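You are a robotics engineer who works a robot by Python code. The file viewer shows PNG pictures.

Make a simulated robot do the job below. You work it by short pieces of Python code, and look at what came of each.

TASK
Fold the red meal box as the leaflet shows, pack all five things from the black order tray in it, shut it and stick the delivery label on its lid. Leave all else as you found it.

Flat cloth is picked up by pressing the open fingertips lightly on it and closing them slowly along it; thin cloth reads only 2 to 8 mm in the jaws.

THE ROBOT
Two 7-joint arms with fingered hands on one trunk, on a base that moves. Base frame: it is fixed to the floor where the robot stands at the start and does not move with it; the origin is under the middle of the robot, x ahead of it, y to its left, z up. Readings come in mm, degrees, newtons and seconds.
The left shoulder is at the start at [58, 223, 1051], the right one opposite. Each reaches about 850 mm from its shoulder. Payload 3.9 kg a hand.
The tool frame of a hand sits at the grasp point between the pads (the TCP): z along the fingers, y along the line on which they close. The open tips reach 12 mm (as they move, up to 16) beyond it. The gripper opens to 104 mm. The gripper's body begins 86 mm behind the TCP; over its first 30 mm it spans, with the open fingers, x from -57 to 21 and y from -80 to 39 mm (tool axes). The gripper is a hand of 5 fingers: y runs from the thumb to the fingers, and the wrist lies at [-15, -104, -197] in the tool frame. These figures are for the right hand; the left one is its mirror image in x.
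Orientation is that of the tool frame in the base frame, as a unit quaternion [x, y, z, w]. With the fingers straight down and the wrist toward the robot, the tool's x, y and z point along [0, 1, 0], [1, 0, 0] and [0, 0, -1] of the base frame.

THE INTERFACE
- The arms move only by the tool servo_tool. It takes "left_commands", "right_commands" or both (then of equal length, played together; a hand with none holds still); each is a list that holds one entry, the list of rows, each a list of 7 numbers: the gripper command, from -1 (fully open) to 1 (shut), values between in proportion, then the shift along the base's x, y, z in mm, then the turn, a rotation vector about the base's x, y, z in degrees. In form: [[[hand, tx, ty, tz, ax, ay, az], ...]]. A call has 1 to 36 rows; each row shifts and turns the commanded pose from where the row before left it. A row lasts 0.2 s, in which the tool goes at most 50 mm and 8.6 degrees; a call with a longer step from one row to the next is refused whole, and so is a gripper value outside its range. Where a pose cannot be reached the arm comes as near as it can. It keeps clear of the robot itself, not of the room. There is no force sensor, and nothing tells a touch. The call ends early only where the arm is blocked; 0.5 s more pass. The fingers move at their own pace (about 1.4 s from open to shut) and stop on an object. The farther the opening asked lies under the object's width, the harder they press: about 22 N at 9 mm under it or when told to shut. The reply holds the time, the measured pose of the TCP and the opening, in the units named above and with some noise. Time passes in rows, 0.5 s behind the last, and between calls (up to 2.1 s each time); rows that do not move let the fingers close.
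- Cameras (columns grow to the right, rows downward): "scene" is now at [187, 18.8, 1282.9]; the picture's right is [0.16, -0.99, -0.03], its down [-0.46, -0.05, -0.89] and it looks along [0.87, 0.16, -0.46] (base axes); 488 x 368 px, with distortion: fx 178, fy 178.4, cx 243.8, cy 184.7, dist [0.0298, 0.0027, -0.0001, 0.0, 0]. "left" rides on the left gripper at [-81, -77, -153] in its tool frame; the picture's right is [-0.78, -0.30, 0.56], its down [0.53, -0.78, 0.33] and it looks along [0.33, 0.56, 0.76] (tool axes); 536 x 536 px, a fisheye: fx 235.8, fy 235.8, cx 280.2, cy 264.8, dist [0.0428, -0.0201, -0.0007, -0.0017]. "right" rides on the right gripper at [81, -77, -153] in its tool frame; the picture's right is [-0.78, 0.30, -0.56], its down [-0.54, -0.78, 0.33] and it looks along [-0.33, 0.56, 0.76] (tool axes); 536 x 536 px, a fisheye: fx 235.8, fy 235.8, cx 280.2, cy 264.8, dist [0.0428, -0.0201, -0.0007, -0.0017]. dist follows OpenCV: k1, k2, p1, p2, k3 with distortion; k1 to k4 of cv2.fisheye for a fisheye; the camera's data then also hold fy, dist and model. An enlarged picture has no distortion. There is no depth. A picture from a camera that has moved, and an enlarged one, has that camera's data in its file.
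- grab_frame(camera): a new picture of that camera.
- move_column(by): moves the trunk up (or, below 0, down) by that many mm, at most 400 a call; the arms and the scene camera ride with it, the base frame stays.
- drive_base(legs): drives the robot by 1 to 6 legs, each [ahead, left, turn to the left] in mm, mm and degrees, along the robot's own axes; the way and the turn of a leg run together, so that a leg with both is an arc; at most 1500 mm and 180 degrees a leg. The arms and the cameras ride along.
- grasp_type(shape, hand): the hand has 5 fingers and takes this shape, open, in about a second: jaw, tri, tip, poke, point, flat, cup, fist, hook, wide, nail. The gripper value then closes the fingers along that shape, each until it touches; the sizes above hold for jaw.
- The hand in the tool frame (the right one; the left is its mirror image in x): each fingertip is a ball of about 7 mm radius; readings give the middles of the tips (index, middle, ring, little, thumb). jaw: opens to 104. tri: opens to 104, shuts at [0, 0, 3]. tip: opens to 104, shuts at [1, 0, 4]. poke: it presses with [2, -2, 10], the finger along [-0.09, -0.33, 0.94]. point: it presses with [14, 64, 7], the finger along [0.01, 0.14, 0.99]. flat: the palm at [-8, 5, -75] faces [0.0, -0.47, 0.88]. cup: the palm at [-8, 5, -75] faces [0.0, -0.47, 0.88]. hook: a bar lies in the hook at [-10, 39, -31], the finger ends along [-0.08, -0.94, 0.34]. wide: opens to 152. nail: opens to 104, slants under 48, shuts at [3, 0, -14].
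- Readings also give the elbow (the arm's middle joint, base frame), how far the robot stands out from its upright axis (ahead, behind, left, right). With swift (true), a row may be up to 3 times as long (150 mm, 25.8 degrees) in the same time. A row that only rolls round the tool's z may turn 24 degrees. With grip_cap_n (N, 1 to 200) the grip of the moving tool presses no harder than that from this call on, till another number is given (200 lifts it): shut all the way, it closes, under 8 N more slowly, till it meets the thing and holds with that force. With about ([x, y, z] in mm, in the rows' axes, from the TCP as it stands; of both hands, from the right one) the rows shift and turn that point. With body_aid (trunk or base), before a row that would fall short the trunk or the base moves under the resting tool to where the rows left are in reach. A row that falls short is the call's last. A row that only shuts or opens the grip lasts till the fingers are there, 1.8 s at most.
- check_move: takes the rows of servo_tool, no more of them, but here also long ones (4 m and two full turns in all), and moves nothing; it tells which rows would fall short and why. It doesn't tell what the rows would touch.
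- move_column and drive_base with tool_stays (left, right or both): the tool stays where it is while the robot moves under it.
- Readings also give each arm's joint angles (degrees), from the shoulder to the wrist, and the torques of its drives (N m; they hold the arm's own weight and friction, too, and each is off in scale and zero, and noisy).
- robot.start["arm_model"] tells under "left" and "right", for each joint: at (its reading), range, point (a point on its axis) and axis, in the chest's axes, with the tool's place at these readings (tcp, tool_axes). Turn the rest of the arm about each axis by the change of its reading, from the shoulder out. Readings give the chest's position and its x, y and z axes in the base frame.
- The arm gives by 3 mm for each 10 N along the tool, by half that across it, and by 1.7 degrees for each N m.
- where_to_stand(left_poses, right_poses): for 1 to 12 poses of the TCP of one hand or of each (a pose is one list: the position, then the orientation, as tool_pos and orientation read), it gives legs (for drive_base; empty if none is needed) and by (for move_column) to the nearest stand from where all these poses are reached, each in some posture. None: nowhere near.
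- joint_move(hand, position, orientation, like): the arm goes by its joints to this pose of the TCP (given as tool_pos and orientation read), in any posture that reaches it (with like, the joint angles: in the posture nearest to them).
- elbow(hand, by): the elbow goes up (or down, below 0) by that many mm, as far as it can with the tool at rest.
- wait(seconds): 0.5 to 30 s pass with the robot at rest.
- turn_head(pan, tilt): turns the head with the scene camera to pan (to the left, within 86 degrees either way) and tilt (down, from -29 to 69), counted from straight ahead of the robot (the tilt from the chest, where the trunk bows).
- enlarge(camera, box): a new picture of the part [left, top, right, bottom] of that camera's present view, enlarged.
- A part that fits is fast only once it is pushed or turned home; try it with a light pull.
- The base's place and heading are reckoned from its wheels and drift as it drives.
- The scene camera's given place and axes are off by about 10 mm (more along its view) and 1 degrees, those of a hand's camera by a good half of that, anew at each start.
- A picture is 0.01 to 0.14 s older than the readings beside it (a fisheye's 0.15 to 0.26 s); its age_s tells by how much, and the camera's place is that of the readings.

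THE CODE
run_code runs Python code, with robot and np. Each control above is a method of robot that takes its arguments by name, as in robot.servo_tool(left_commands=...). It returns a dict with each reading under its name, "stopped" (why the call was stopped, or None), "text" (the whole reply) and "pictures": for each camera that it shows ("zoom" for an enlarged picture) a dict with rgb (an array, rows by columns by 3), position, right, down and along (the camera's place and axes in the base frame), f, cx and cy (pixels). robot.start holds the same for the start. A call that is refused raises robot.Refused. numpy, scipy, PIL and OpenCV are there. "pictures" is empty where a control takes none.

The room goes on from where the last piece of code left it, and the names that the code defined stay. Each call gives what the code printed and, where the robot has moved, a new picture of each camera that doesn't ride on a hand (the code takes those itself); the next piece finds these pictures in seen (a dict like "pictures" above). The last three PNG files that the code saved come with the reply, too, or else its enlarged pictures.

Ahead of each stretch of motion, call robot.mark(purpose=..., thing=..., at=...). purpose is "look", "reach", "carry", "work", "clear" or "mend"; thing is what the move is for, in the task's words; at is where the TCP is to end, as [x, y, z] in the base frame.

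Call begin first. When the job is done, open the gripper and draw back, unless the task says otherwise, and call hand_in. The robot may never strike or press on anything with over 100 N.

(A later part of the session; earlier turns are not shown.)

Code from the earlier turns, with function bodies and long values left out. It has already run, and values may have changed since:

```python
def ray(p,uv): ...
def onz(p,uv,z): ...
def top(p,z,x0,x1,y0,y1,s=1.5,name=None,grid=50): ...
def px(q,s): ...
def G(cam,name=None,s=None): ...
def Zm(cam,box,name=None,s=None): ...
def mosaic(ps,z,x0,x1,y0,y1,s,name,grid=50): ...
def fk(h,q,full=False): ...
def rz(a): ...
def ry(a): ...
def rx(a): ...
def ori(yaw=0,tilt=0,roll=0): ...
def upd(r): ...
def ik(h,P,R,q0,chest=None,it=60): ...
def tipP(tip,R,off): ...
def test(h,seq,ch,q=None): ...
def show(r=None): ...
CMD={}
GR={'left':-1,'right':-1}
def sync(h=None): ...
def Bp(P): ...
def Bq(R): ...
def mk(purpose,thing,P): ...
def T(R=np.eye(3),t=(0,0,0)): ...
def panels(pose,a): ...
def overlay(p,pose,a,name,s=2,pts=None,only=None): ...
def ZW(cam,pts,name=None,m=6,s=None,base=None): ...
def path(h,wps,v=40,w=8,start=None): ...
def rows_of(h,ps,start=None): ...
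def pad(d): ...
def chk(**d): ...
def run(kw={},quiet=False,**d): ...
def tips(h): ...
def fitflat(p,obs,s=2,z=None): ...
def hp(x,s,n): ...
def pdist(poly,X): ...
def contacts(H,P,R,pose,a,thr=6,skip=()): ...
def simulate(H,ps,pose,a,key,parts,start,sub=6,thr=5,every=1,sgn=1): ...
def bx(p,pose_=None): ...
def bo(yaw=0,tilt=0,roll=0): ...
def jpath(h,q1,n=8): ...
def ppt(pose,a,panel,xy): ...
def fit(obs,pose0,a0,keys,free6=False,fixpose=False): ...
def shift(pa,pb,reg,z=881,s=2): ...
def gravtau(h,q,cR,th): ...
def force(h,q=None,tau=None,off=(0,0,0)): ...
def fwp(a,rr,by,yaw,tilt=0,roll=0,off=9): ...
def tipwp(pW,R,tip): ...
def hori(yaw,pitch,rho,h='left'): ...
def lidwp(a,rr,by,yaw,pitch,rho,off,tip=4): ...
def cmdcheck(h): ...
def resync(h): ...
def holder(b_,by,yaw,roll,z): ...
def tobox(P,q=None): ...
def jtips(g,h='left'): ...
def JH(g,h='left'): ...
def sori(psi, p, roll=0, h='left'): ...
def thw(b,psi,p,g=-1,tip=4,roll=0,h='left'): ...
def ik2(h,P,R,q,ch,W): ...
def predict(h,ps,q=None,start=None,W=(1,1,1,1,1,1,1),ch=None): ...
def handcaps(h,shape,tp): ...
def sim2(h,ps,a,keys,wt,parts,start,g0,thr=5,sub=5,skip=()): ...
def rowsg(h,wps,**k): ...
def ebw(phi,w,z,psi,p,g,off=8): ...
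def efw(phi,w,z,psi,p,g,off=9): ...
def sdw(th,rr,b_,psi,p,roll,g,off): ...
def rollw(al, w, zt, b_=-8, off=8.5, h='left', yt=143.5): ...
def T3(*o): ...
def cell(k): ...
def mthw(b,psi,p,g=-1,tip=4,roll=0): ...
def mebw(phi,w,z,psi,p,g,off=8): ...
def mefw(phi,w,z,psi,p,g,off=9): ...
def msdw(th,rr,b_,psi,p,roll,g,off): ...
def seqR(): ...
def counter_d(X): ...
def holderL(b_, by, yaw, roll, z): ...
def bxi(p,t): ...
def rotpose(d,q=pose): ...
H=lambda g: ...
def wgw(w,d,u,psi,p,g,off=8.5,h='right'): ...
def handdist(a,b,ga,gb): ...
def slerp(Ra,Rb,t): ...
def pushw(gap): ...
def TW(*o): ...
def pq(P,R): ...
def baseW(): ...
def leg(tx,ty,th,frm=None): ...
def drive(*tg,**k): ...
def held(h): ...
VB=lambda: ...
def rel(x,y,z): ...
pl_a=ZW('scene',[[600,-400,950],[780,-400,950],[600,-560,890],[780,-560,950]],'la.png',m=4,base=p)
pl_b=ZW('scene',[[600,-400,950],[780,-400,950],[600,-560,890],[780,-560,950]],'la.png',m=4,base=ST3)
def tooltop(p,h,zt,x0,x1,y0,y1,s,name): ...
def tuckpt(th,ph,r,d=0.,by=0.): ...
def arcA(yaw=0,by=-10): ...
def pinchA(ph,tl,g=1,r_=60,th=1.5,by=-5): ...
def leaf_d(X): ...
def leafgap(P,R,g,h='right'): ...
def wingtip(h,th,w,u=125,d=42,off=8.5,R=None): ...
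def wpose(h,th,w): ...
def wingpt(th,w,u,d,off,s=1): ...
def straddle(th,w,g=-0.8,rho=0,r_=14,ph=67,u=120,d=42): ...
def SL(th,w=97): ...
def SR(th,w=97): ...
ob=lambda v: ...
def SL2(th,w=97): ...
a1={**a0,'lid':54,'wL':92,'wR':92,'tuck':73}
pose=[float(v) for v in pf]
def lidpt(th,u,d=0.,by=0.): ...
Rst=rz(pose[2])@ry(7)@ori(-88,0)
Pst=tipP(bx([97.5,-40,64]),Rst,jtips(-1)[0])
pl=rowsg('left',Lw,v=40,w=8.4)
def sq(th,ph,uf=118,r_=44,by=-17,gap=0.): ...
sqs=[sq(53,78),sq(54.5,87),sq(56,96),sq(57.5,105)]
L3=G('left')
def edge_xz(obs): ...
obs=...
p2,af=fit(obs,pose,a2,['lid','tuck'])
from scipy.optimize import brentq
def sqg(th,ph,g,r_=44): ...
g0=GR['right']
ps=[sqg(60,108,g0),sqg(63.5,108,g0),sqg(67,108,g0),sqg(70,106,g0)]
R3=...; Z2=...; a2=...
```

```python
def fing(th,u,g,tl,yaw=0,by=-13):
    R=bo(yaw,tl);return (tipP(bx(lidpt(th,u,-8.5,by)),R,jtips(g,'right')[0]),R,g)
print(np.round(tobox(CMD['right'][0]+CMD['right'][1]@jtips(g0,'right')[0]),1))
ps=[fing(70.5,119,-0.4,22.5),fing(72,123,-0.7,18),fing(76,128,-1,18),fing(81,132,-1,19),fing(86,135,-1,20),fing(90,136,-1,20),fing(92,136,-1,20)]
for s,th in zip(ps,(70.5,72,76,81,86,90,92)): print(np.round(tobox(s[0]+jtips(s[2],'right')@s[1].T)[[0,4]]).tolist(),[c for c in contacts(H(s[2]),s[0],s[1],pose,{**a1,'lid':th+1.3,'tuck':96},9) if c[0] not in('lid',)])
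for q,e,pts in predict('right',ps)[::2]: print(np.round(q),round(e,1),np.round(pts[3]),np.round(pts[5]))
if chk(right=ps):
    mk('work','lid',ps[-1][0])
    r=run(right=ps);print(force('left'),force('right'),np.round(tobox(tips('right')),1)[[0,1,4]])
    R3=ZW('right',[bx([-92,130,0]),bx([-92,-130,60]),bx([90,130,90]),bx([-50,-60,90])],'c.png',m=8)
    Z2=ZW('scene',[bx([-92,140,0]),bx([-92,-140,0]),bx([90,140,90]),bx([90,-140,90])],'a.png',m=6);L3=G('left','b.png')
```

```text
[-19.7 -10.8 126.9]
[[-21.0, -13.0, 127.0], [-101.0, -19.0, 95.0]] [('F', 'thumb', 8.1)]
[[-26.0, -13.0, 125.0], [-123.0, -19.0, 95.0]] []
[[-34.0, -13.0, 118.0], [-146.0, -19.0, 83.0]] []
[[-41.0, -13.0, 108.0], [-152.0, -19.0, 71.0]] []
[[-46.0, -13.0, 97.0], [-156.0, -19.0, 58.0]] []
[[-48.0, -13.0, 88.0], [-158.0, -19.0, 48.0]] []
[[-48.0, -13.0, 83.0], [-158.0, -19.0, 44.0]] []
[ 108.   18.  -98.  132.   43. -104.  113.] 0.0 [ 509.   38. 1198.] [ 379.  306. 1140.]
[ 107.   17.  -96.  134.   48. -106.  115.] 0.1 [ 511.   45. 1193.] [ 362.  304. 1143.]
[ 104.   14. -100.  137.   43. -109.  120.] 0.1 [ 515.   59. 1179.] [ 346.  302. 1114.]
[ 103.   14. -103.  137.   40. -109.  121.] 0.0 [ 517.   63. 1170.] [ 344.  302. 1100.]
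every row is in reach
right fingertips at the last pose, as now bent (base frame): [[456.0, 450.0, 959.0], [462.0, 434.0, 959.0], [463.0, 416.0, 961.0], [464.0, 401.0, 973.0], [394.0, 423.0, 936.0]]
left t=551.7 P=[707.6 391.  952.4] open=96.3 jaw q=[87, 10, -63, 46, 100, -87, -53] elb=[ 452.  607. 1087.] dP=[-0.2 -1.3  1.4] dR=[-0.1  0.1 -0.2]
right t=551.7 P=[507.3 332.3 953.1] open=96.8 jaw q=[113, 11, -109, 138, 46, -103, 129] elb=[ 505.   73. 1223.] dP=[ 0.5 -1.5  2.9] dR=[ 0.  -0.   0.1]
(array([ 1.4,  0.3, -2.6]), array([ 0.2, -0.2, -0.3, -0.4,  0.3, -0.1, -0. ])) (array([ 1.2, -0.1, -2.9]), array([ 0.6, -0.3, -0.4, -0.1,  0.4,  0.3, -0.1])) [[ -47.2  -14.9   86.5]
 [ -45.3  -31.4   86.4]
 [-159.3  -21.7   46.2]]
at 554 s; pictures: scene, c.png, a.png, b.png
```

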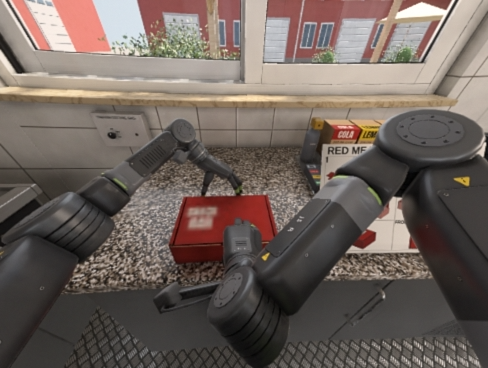

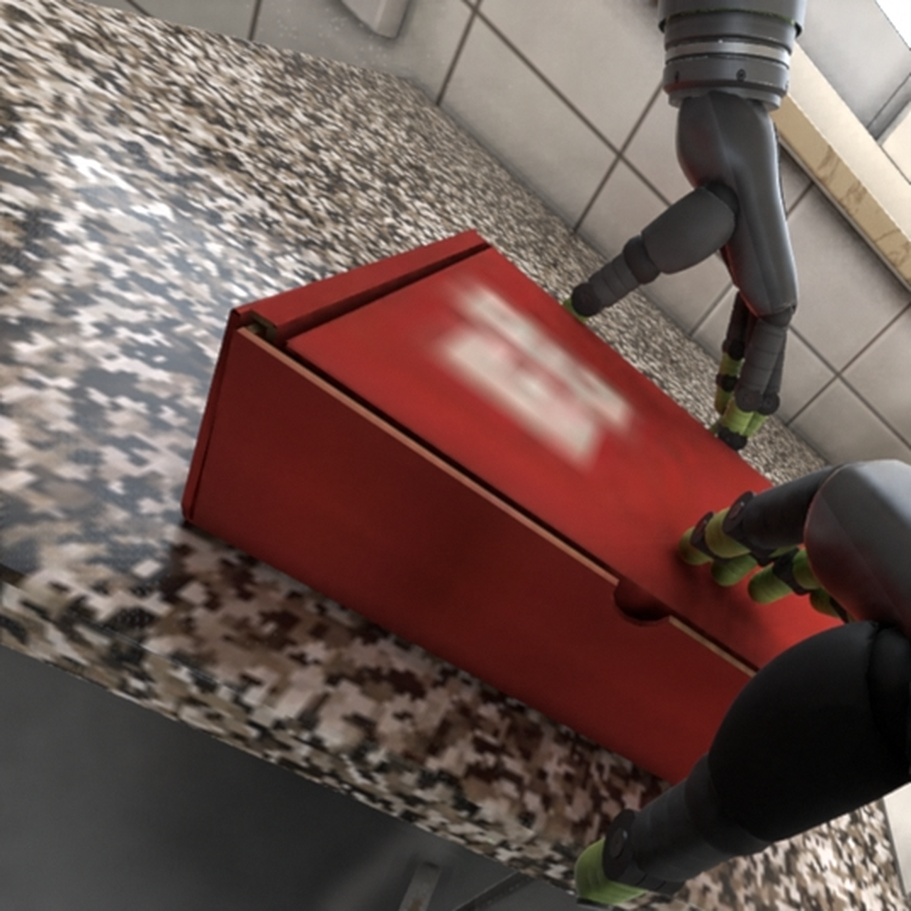

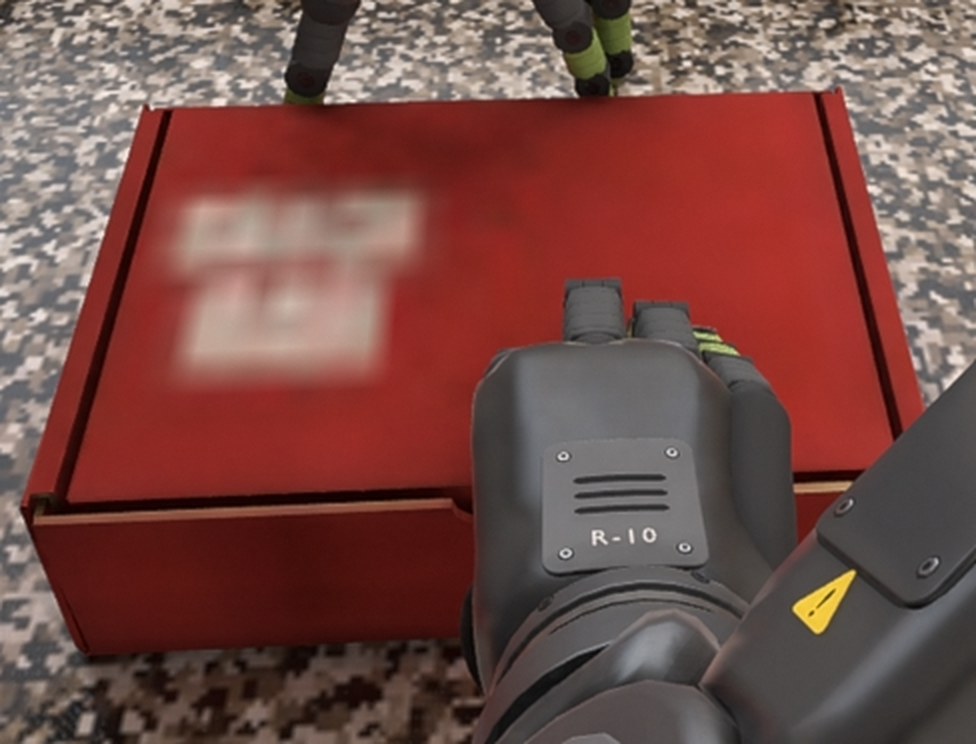

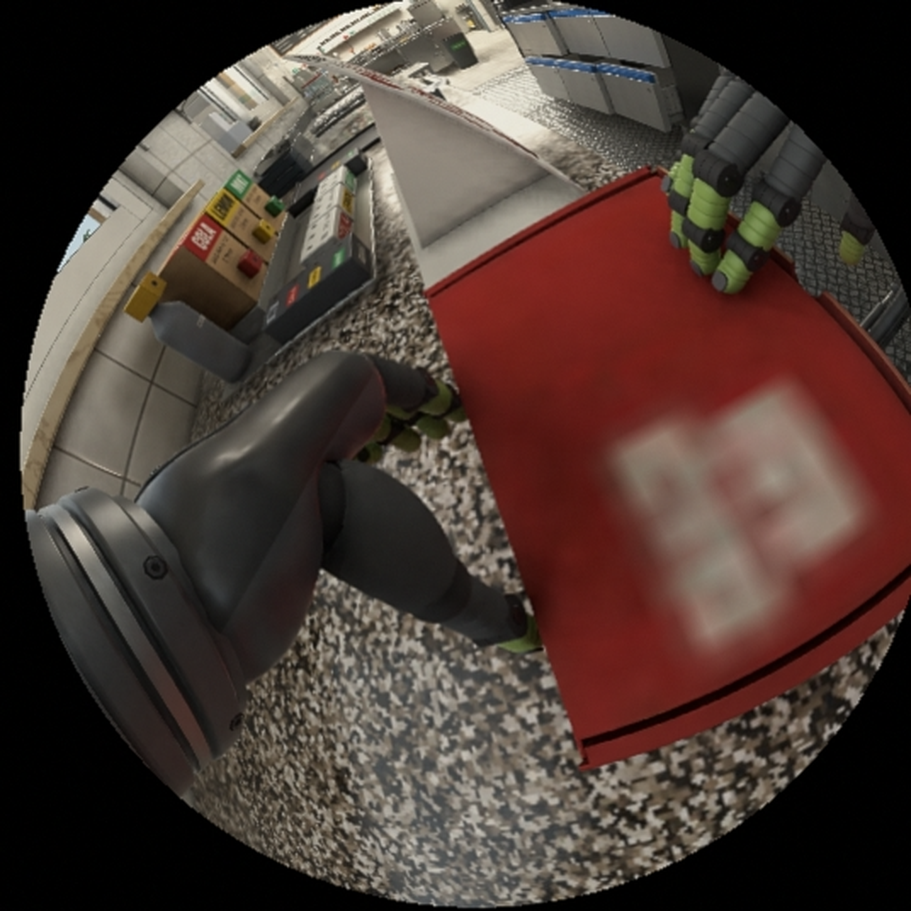

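```python
for n,a,b in(('back-right top',(873,188),(350,203)),('back-right bottom',(922,375),(475,305)),('front-right top',(688,460),(66,655)),('strip right',(637,470),(12,680)),('front-right bottom',(757,652),(268,722))):
    print(n,TW((pl_a,2,a),(pl_b,2,b)))
for z in(945,950,955,960):
    A_=onz(pl_a,px((215,523),2),z);B_=onz(pl_a,px((517,563),2),z);C_=onz(pl_b,px((199,307),2),z);S1=onz(pl_a,px((240,434),2),z);S2=onz(pl_a,px((628,487),2),z)
    print(z,np.round(A_[:2],1),np.round(B_[:2],1),np.round(C_[:2],1),round(np.linalg.norm(A_-B_),1),round(np.linalg.norm(C_-B_),1),np.round(S1[:2]),np.round(S2[:2]))
top(pl_a,952,560,800,-600,-380,s=3.5,name='a.png',grid=20)
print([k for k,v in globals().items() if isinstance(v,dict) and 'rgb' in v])
```

```text
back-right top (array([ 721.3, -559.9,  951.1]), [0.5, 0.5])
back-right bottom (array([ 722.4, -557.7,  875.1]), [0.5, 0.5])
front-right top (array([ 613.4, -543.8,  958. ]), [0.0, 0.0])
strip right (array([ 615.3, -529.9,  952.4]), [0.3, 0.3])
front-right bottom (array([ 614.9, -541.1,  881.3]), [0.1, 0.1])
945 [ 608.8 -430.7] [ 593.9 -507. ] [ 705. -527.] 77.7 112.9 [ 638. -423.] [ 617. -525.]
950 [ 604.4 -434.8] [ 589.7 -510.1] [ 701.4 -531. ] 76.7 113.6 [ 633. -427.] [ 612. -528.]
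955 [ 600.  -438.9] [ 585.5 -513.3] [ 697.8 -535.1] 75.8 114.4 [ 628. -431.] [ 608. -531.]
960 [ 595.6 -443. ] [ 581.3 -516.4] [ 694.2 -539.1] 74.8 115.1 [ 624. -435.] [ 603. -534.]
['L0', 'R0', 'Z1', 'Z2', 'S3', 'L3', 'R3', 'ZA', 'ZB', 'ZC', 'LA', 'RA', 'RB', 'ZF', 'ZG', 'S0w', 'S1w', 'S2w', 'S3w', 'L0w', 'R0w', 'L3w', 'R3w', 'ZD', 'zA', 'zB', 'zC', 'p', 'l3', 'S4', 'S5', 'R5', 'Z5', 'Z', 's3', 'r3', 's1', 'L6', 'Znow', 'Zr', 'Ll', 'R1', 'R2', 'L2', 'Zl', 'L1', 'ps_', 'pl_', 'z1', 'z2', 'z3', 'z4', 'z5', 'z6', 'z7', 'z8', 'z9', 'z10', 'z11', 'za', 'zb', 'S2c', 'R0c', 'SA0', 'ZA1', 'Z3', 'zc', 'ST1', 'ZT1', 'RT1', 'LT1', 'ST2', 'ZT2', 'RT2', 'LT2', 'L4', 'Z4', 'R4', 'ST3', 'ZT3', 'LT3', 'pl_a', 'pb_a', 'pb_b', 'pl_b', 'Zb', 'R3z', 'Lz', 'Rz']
at 554 s; pictures: a.png
```

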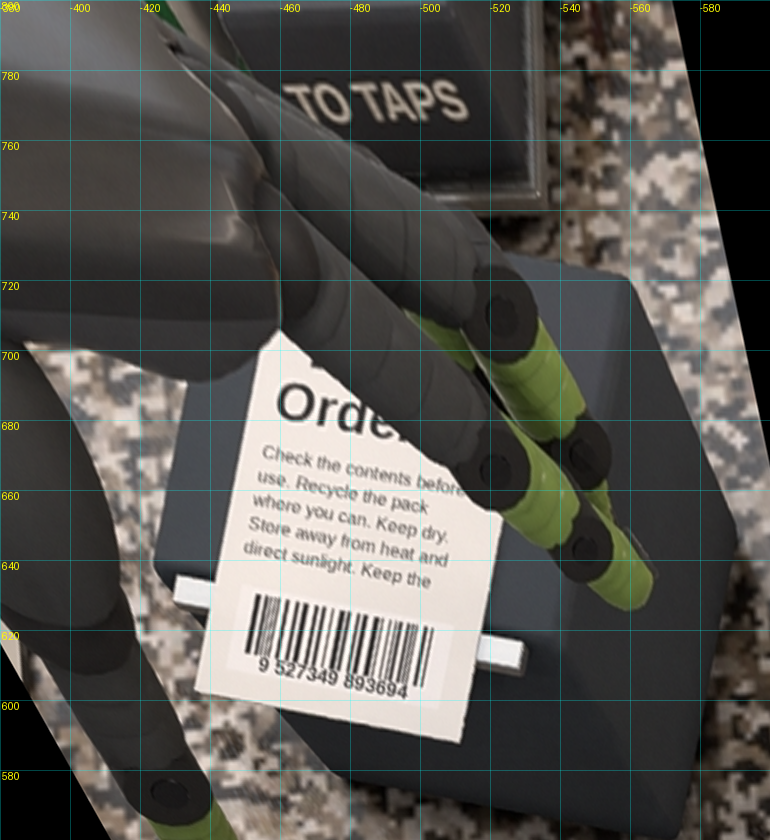

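```python
Pp=CMD['right'][0]+[0,0,-4.5]
r=run(right=[(Pp,CMD['right'][1],-1)]*2,quiet=True);print(force('right'),np.round(tobox(tips('right')),1)[[0,1]])
hd=baseW()[2]
CRc=(rel(425,-165,1050),ori(hd-4,42),-0.2);CLc=(rel(430,215,1040),ori(hd-30,5),0.2)
pr=rowsg('right',[(Pp+[0,0,22],CMD['right'][1],-1,2),(Pp+ob([10,-30,72]),bo(0,25),-0.8),CRc],v=40)
pl=rowsg('left',[(Pst+ob([12,5,15]),Rst,-1,1),(Pst+ob([5,45,70]),Rst,-1),(bx([10,170,160]),slerp(Rst,CLc[1],.55),-0.4),CLc],v=40)
a3={**a1,'lid':91,'tuck':92,'wL':90,'wR':90};n=max(len(pl),len(pr))
print([c for P,R,g in pl for c in contacts(JH(g),P,R,pose,a3,8)],[c for P,R,g in pr[1:] for c in contacts(H(g),P,R,pose,a3,8)],min(handdist(pl[min(i,len(pl)-1)],pr[min(i,len(pr)-1)],-1,-1) for i in range(n)),min(leafgap(*b) for b in pr))
for q,e,pts in predict('right',pr)[::2]: print(np.round(q),round(e,1),np.round(pts[3]),np.round(pts[5]))
if chk(left=pl,right=pr):
    mk('clear','lid',CRc[0])
    r=run(left=pl,right=pr)
    Z2=ZW('scene',[bx([-92,140,0]),bx([-92,-140,0]),bx([90,140,90]),bx([90,-140,90])],'a.png',m=6)
    L3=ZW('left',[bx([-92,140,0]),bx([-92,-140,0]),bx([90,140,90]),bx([90,-140,90])],'b.png',m=6)
```

```text
(array([ 4.8,  0.7, -4.7]), array([ 0.7, -0.4, -0.5, -0.1,  0.5,  0.5, -0.1])) [[-47.2 -14.6  81.9]
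 [-45.8 -31.7  81.2]]
[] [] 134 64
[ 113.   11. -108.  137.   47. -102.  128.] 0.0 [ 505.   74. 1223.] [ 344.  302. 1106.]
[ 118.   15. -105.  140.   49. -103.  125.] 0.1 [ 496.   50. 1246.] [ 344.  287. 1135.]
[ 123.   24. -108.  144.   45. -102.  123.] 5.9 [ 477.   -3. 1266.] [ 353.  248. 1149.]
[ 134.   33. -124.  144.   34.  -95.  125.] 34.5 [ 438.  -52. 1299.] [ 389.  205. 1144.]
right hand would fall short: row 5, 6, 7, 8 (row 5: joint 4 at its end (1 is at the shoulder); short by 16.0 mm and 2.0 degrees; the last pose is in reach with the trunk moved by -200.0 mm; with body_aid the robot looks for a place from which the rows are in reach)
left fingertips at the last pose, as now bent (base frame): [[457.0, 647.0, 1043.0], [461.0, 663.0, 1042.0], [465.0, 680.0, 1046.0], [460.0, 696.0, 1062.0], [344.0, 674.0, 1033.0]]
right fingertips at the last pose, as now bent (base frame): [[566.0, 321.0, 1088.0], [572.0, 305.0, 1088.0], [574.0, 288.0, 1091.0], [563.0, 269.0, 1103.0], [482.0, 292.0, 1010.0]]
at 558 s; pictures: scene
```

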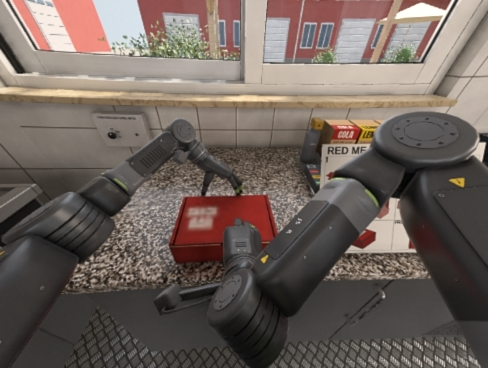

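```python
CRc=(rel(460,-45,1025),ori(hd-4,36),-0.3)
pr=rowsg('right',[(Pp+[0,0,22],CMD['right'][1],-1,2),(Pp+ob([40,-10,58]),bo(0,25),-0.8),CRc],v=40)
n=max(len(pl),len(pr))
print([c for P,R,g in pr[1:] for c in contacts(H(g),P,R,pose,a3,8)],min(handdist(pl[min(i,len(pl)-1)],pr[min(i,len(pr)-1)],-1,-1) for i in range(n)))
for q,e,pts in predict('right',pr)[::2]: print(np.round(q),round(e,1),np.round(pts[3]),np.round(pts[5]))
if chk(left=pl,right=pr):
    mk('clear','lid',CRc[0])
    r=run(left=pl,right=pr)
    Z2=ZW('scene',[bx([-92,140,0]),bx([-92,-140,0]),bx([90,140,90]),bx([90,-140,90])],'a.png',m=6)
    L3=ZW('left',[bx([-92,140,0]),bx([-92,-140,0]),bx([90,140,90]),bx([90,-140,90])],'b.png',m=6)
    R3=ZW('right',[bx([-92,140,40]),bx([-92,-140,40]),bx([90,140,90]),bx([90,-140,90])],'c.png',m=6)
```

```text
[] 94
[ 113.   11. -108.  137.   47. -102.  128.] 0.0 [ 505.   74. 1223.] [ 344.  302. 1106.]
[ 117.   15. -107.  136.   47. -101.  124.] 0.1 [ 498.   55. 1241.] [ 358.  299. 1128.]
[ 119.   18. -110.  134.   40.  -99.  121.] 0.1 [ 491.   33. 1253.] [ 383.  289. 1131.]
every row is in reach
left fingertips at the last pose, as now bent (base frame): [[457.0, 647.0, 1043.0], [461.0, 663.0, 1042.0], [465.0, 680.0, 1046.0], [460.0, 696.0, 1062.0], [344.0, 674.0, 1033.0]]
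right fingertips at the last pose, as now bent (base frame): [[562.0, 447.0, 1058.0], [567.0, 431.0, 1057.0], [571.0, 414.0, 1061.0], [561.0, 396.0, 1074.0], [471.0, 415.0, 989.0]]
left t=563.6 P=[ 534.3  564.1 1040.5] open=41.1 jaw q=[82, 66, -54, 126, 81, -76, 28] elb=[ 242.  832. 1106.] dP=[2.1 0.9 0.5] dR=[0.1 0.  0. ]
right t=563.6 P=[ 594.6  310.7 1025.6] open=70.0 jaw q=[120, 19, -113, 133, 34, -100, 122] elb=[ 487.   26. 1259.] dP=[-0.4  1.5  0.6] dR=[ 0.1  0.1 -0. ]
at 564 s; pictures: scene, a.png, b.png, c.png
```

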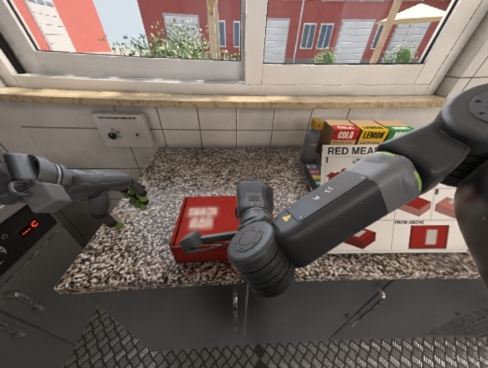

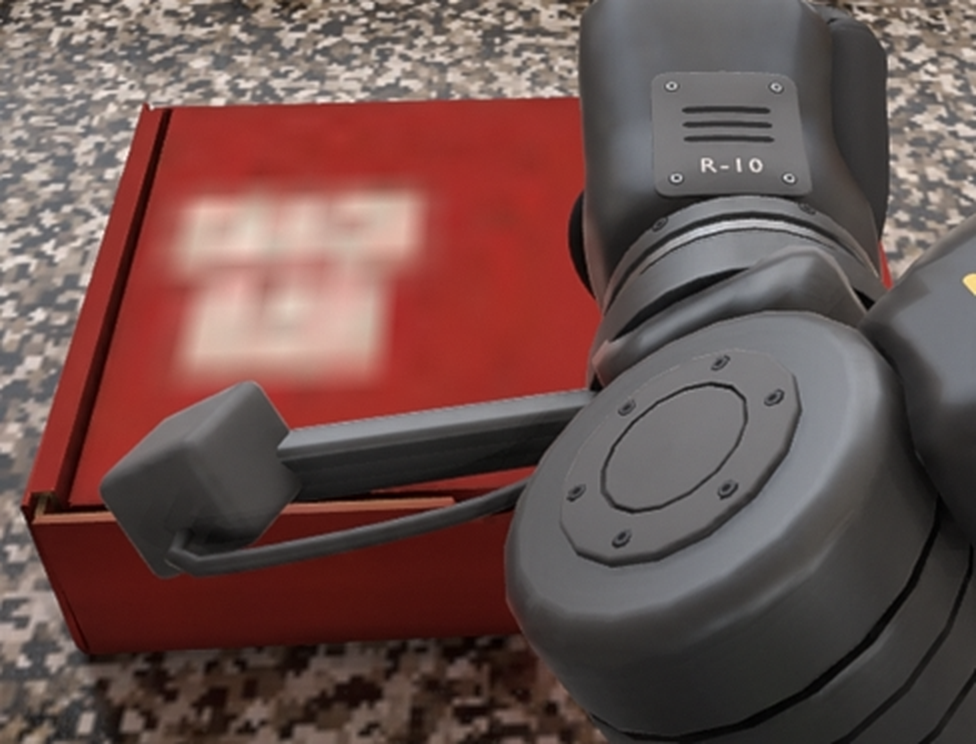

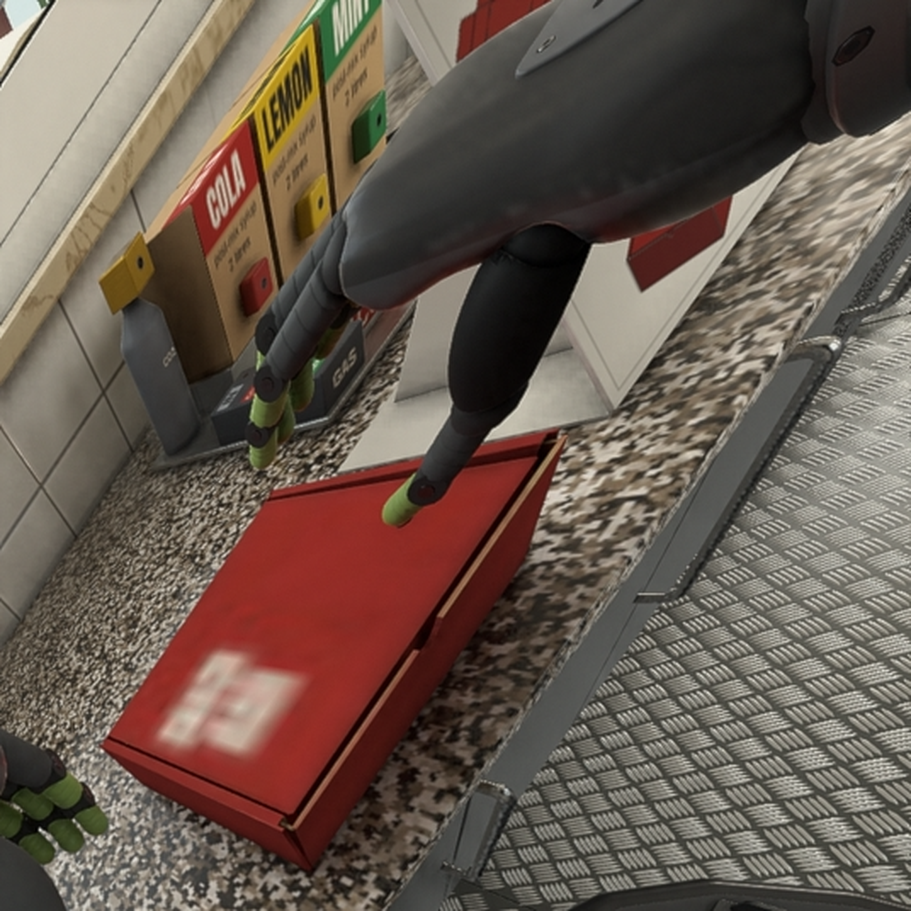

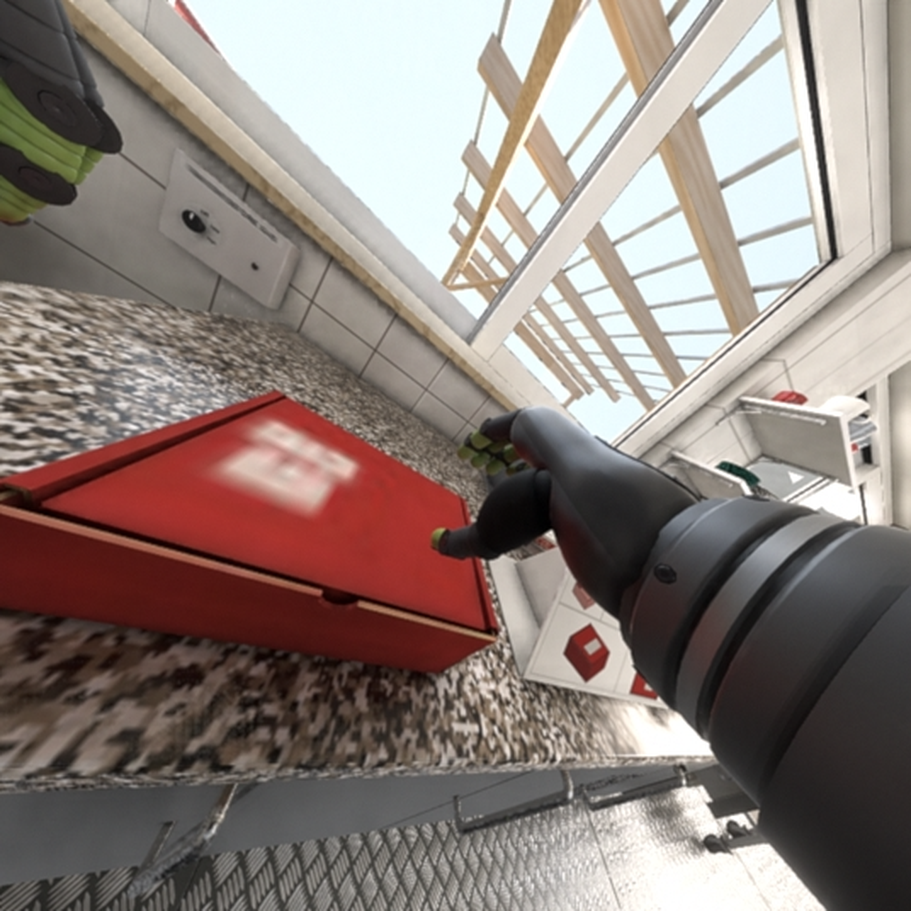

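```python
mk('reach','delivery label',[600,-475,954])
r=drive((45,205,5.5),(52,-290,-2))
S=G('scene','s.png')
Zlab=ZW('scene',[[560,-400,950],[760,-400,950],[560,-560,890],[740,-580,950]],'a.png',m=4,base=S)
Zlf=ZW('scene',[[560,100,890],[560,-330,890],[660,100,1070],[660,-330,1070]],'b.png',m=2,base=S)
```

```text
legs [[-98.8, -78.4, -1.8], [-40.5, -493.4, -7.5]] -> [  14.3 -305.5   -1.5] None
left t=567.6 P=[ 454.1 -105.4 1039.6] open=41.1 jaw q=[82, 66, -54, 126, 81, -76, 28] elb=[ 209.  203. 1105.] dP=[ 0.3  1.8 -0.7] dR=[0. 0. 0.]
right t=567.6 P=[ 475.3 -363.7 1025.6] open=70.0 jaw q=[120, 19, -113, 133, 34, -100, 122] elb=[ 327. -630. 1254.] dP=[-0.1  2.3  1.1] dR=[0. 0. 0.]
at 568 s; pictures: scene, s.png, a.png, b.png
```

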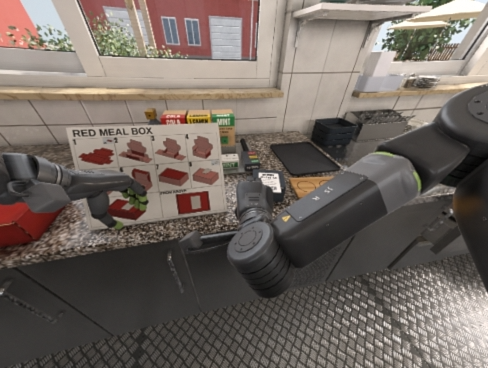

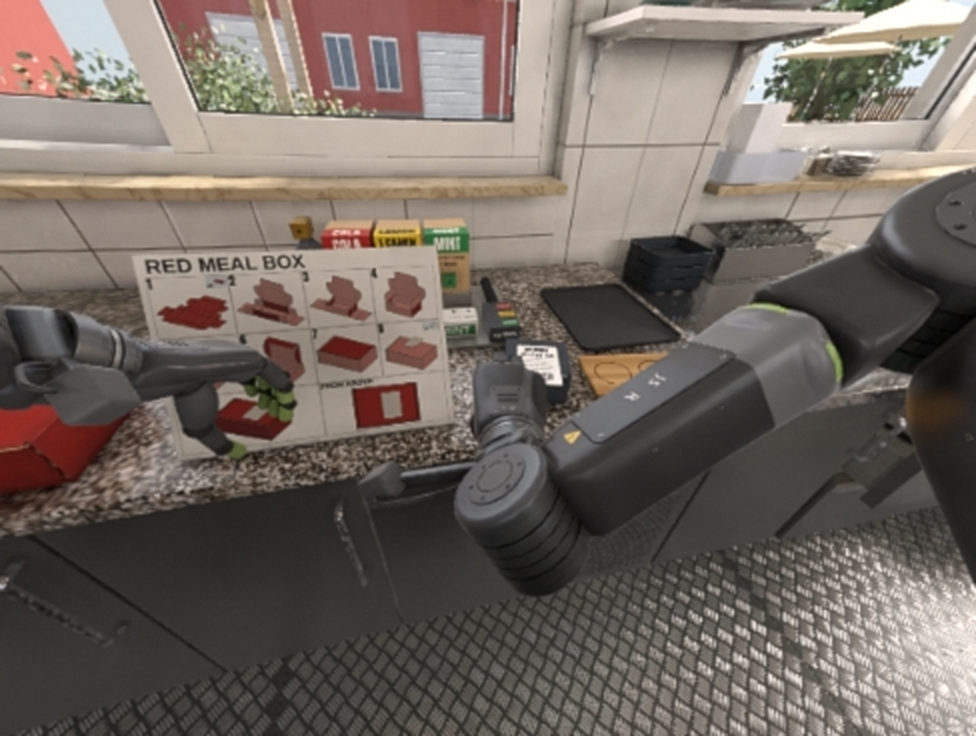

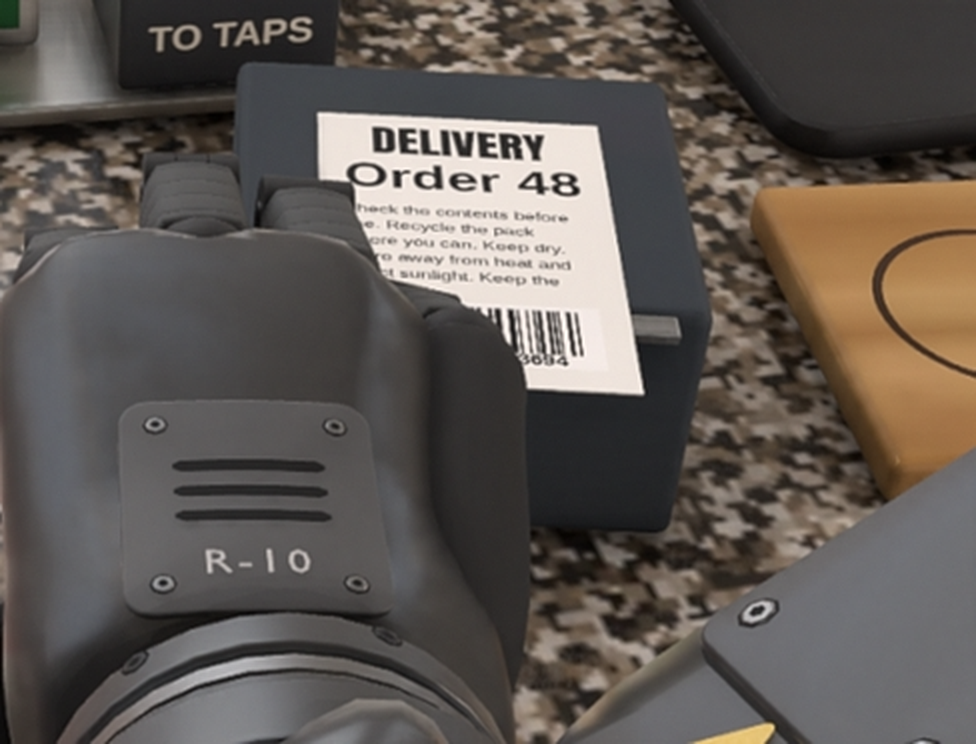

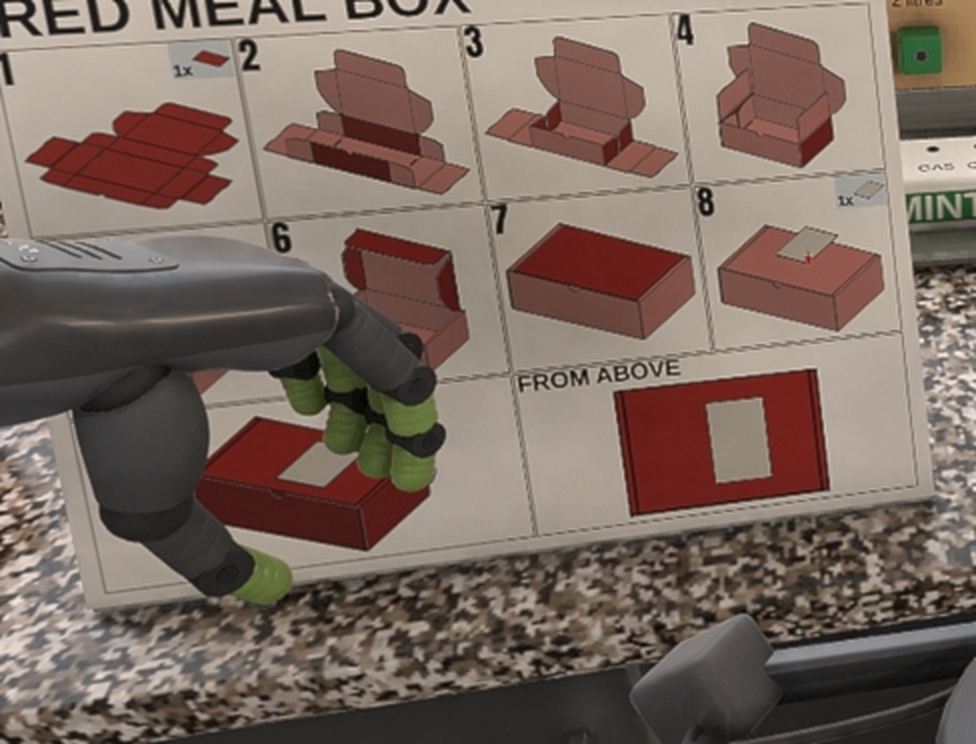

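```python
LB=[[570,-410,950],[720,-410,950],[570,-540,930],[720,-560,950]]
Rl=ZW('right',LB,'b.png',m=4);Ll=ZW('left',LB,'c.png',m=4)
print([np.round(onz(Zlab,px(q,2),954),1) for q in((317,112),(599,127),(644,395),(680,336))])
```

```text
[array([ 724.4, -450.6,  954. ]), array([ 710.9, -526.7,  954. ]), array([ 597.9, -506.8,  954. ]), array([ 619.2, -522.1,  954. ])]
at 568 s; pictures: b.png, c.png
```

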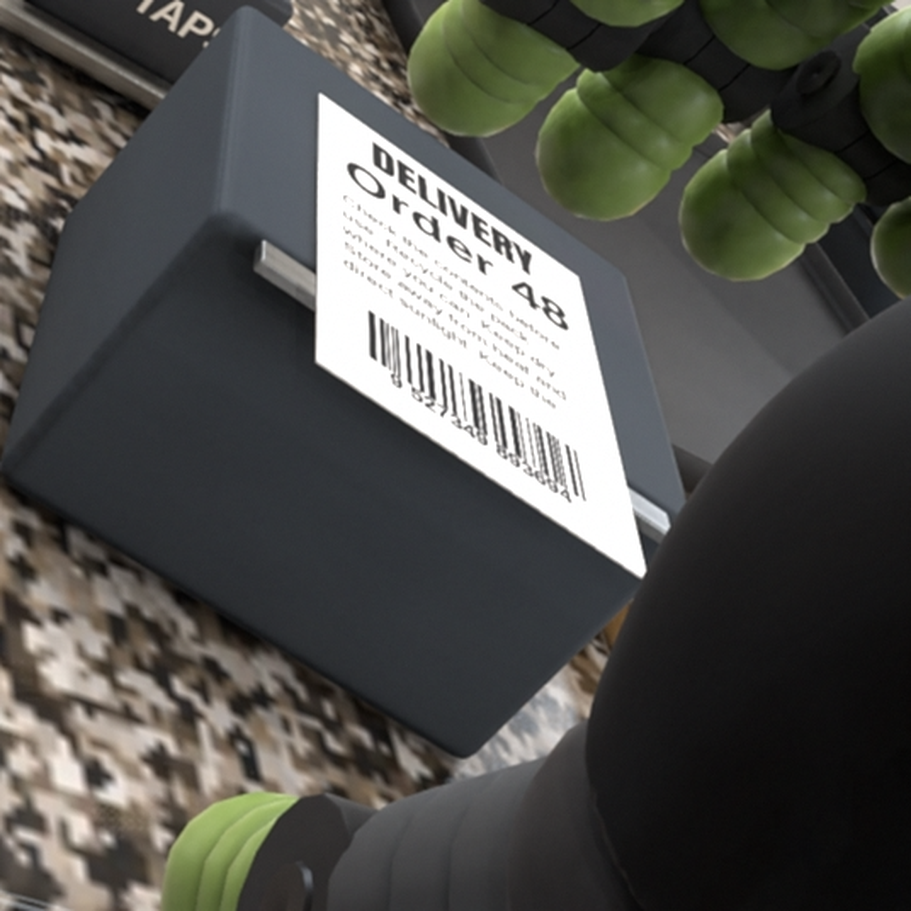

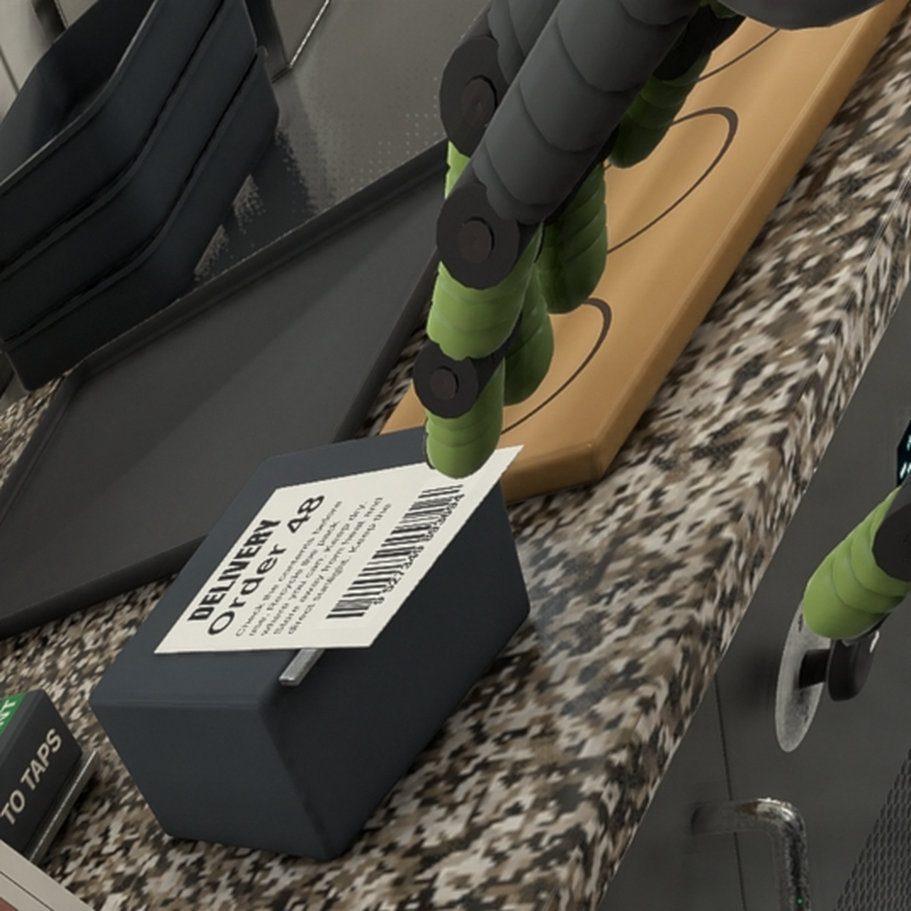

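```python
C={}
C['BL']=TW((Zlab,2,(317,112)),(Rl,1.7,(319,94)),(Ll,1.7,(155,653)));C['BR']=TW((Zlab,2,(599,127)),(Rl,1.7,(578,277)),(Ll,1.7,(276,490)))
C['FR']=TW((Zlab,2,(644,395)),(Rl,1.7,(645,579)),(Ll,1.7,(524,446)));C['FL']=TW((Rl,1.7,(316,362)),(Ll,1.7,(369,646)))
C['bar']=TW((Rl,1.7,(260,259)),(Ll,1.7,(296,682)));C['body']=TW((Rl,1.7,(217,208)),(Ll,1.7,(264,709)))
for k,v in C.items(): print(k,v)
Fm=(C['FL'][0]+C['FR'][0])/2;Bm=(C['BL'][0]+C['BR'][0])/2;ly=np.degrees(np.arctan2(*(Bm-Fm)[[1,0]]));dl=rz(ly)@[1,0,0];print(Fm,Bm,ly,np.linalg.norm(Bm-Fm),(C['bar'][0]-Fm)@dl,(C['body'][0]-Fm)@dl)
for tl in(75,85):
    Rg=ori(ly,tl);Pg=tipP(Fm+dl*10,Rg,[0,0,3.5])
    ps=rowsg('right',[(Pg-dl*45,Rg,0.25),(Pg,Rg,0.25)],v=40,w=8.4)
    for q,e,pts in predict('right',ps)[::2]: print(np.round(q),round(e,1),np.round(pts[3]),np.round(pts[5]))
    chk(right=ps)
```

```text
BL (array([ 728.4, -450.2,  952. ]), [1.4, 1.9, 0.8])
BR (array([ 716.9, -527.3,  951.6]), [1.9, 2.1, 0.4])
FR (array([ 602. , -507.1,  952.3]), [1.7, 2.1, 0.4])
FL (array([ 610.7, -427. ,  955.4]), [0.1, 0.1])
bar (array([ 634.6, -417.7,  955. ]), [0.6, 0.6])
body (array([ 642. , -407.8,  955.4]), [1.2, 1.2])
[ 606.4 -467.1  953.8] [ 722.6 -488.8  951.8] -10.569080064630873 118.32490228181044 18.71890361438639 24.177492044307435
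[ 118.   19. -121.  133.   22. -104.  126.] 0.0 [ 333. -627. 1241.] [ 282. -374. 1081.]
[ 111.   17. -137.  126.    0. -112.  134.] 0.0 [ 347. -619. 1204.] [ 309. -403.  994.]
[  95.   23. -136.  110.  -28. -114.  128.] 0.0 [ 344. -655. 1113.] [ 352. -435.  905.]
[  95.   23. -135.  102.  -26. -106.  131.] 0.1 [ 344. -655. 1116.] [ 396. -443.  905.]
every row is in reach
right fingertips at the last pose, as now bent (base frame): [[712.0, -321.0, 994.0], [713.0, -338.0, 994.0], [710.0, -354.0, 996.0], [698.0, -371.0, 1000.0], [690.0, -328.0, 914.0]]
[ 118.   18. -121.  133.   22. -105.  126.] 0.0 [ 334. -623. 1242.] [ 279. -371. 1082.]
[ 112.   15. -136.  127.    1. -114.  134.] 0.0 [ 349. -608. 1207.] [ 299. -396.  996.]
[  91.   25. -130.  113.  -35. -115.  120.] 0.0 [ 339. -664. 1093.] [ 338. -423.  909.]
[  85.   26. -128.   99.  -44. -111.  124.] 0.1 [ 333. -665. 1065.] [ 386. -441.  867.]
every row is in reach
right fingertips at the last pose, as now bent (base frame): [[705.0, -322.0, 995.0], [706.0, -339.0, 995.0], [703.0, -355.0, 996.0], [690.0, -371.0, 998.0], [698.0, -328.0, 912.0]]
at 568 s; pictures: scene
```

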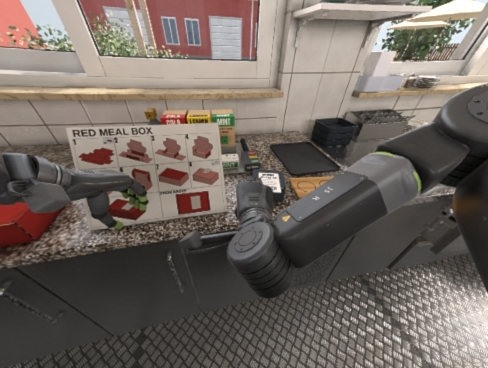

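```python
Rg=ori(ly,79);Pg=tipP(Fm+dl*10,Rg,[-2,-0.5,3.5])
ps=rowsg('right',[(Pg-dl*62+[0,0,6],Rg,0.2),(Pg-dl*32,Rg,0.25,1)],v=40,w=8.4)
print(min(leafgap(*b) for b in ps))
if chk(right=ps+[(Pg,Rg,0.25)]):
    r=run(right=ps);print(np.round(tips('right'),1)[[0,1,4]],force('right'))
    Rl2=ZW('right',[Fm+[0,50,30],Fm+[0,-50,-30],Fm+[-40,0,30],Fm+[-40,0,-30],Fm+[40,60,0]],'b.png',m=6);Ll2=ZW('left',[Fm+[0,50,30],Fm+[0,-50,-30],Fm+[-50,0,40],Fm+[-50,0,-40],Fm+[60,40,0]],'c.png',m=4)
    Zl2=ZW('scene',[Fm+[0,50,30],Fm+[0,-60,-30],Fm+[-40,0,30],Bm],'a.png',m=4)
```

```text
15
every row is in reach
right fingertips at the last pose, as now bent (base frame): [[710.0, -320.0, 995.0], [710.0, -337.0, 995.0], [707.0, -353.0, 996.0], [695.0, -369.0, 1000.0], [694.0, -326.0, 913.0]]
left t=569.6 P=[ 453.2 -105.5 1041.5] open=41.1 jaw q=[82, 66, -53, 126, 81, -76, 28] elb=[ 213.  202. 1106.] dP=[-0.5  1.8  1.2] dR=[ 0.  -0.1  0. ]
right t=569.6 P=[ 582.5 -460.9  956. ] open=39.8 jaw q=[82, 30, -120, 106, -45, -106, 117] elb=[ 320. -691. 1052.] dP=[ 0.6 -0.5  1. ] dR=[ 0.1 -0.1  0.3]
[[ 592.7 -456.3  981.7]
 [ 589.3 -473.1  981.2]
 [ 580.7 -461.1  928.8]] (array([ 3.4, -3. , -1.5]), array([ 0.5,  0.1, -0.9,  0. , -0.4,  0.3,  0. ]))
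at 570 s; pictures: scene, b.png, c.png, a.png
```

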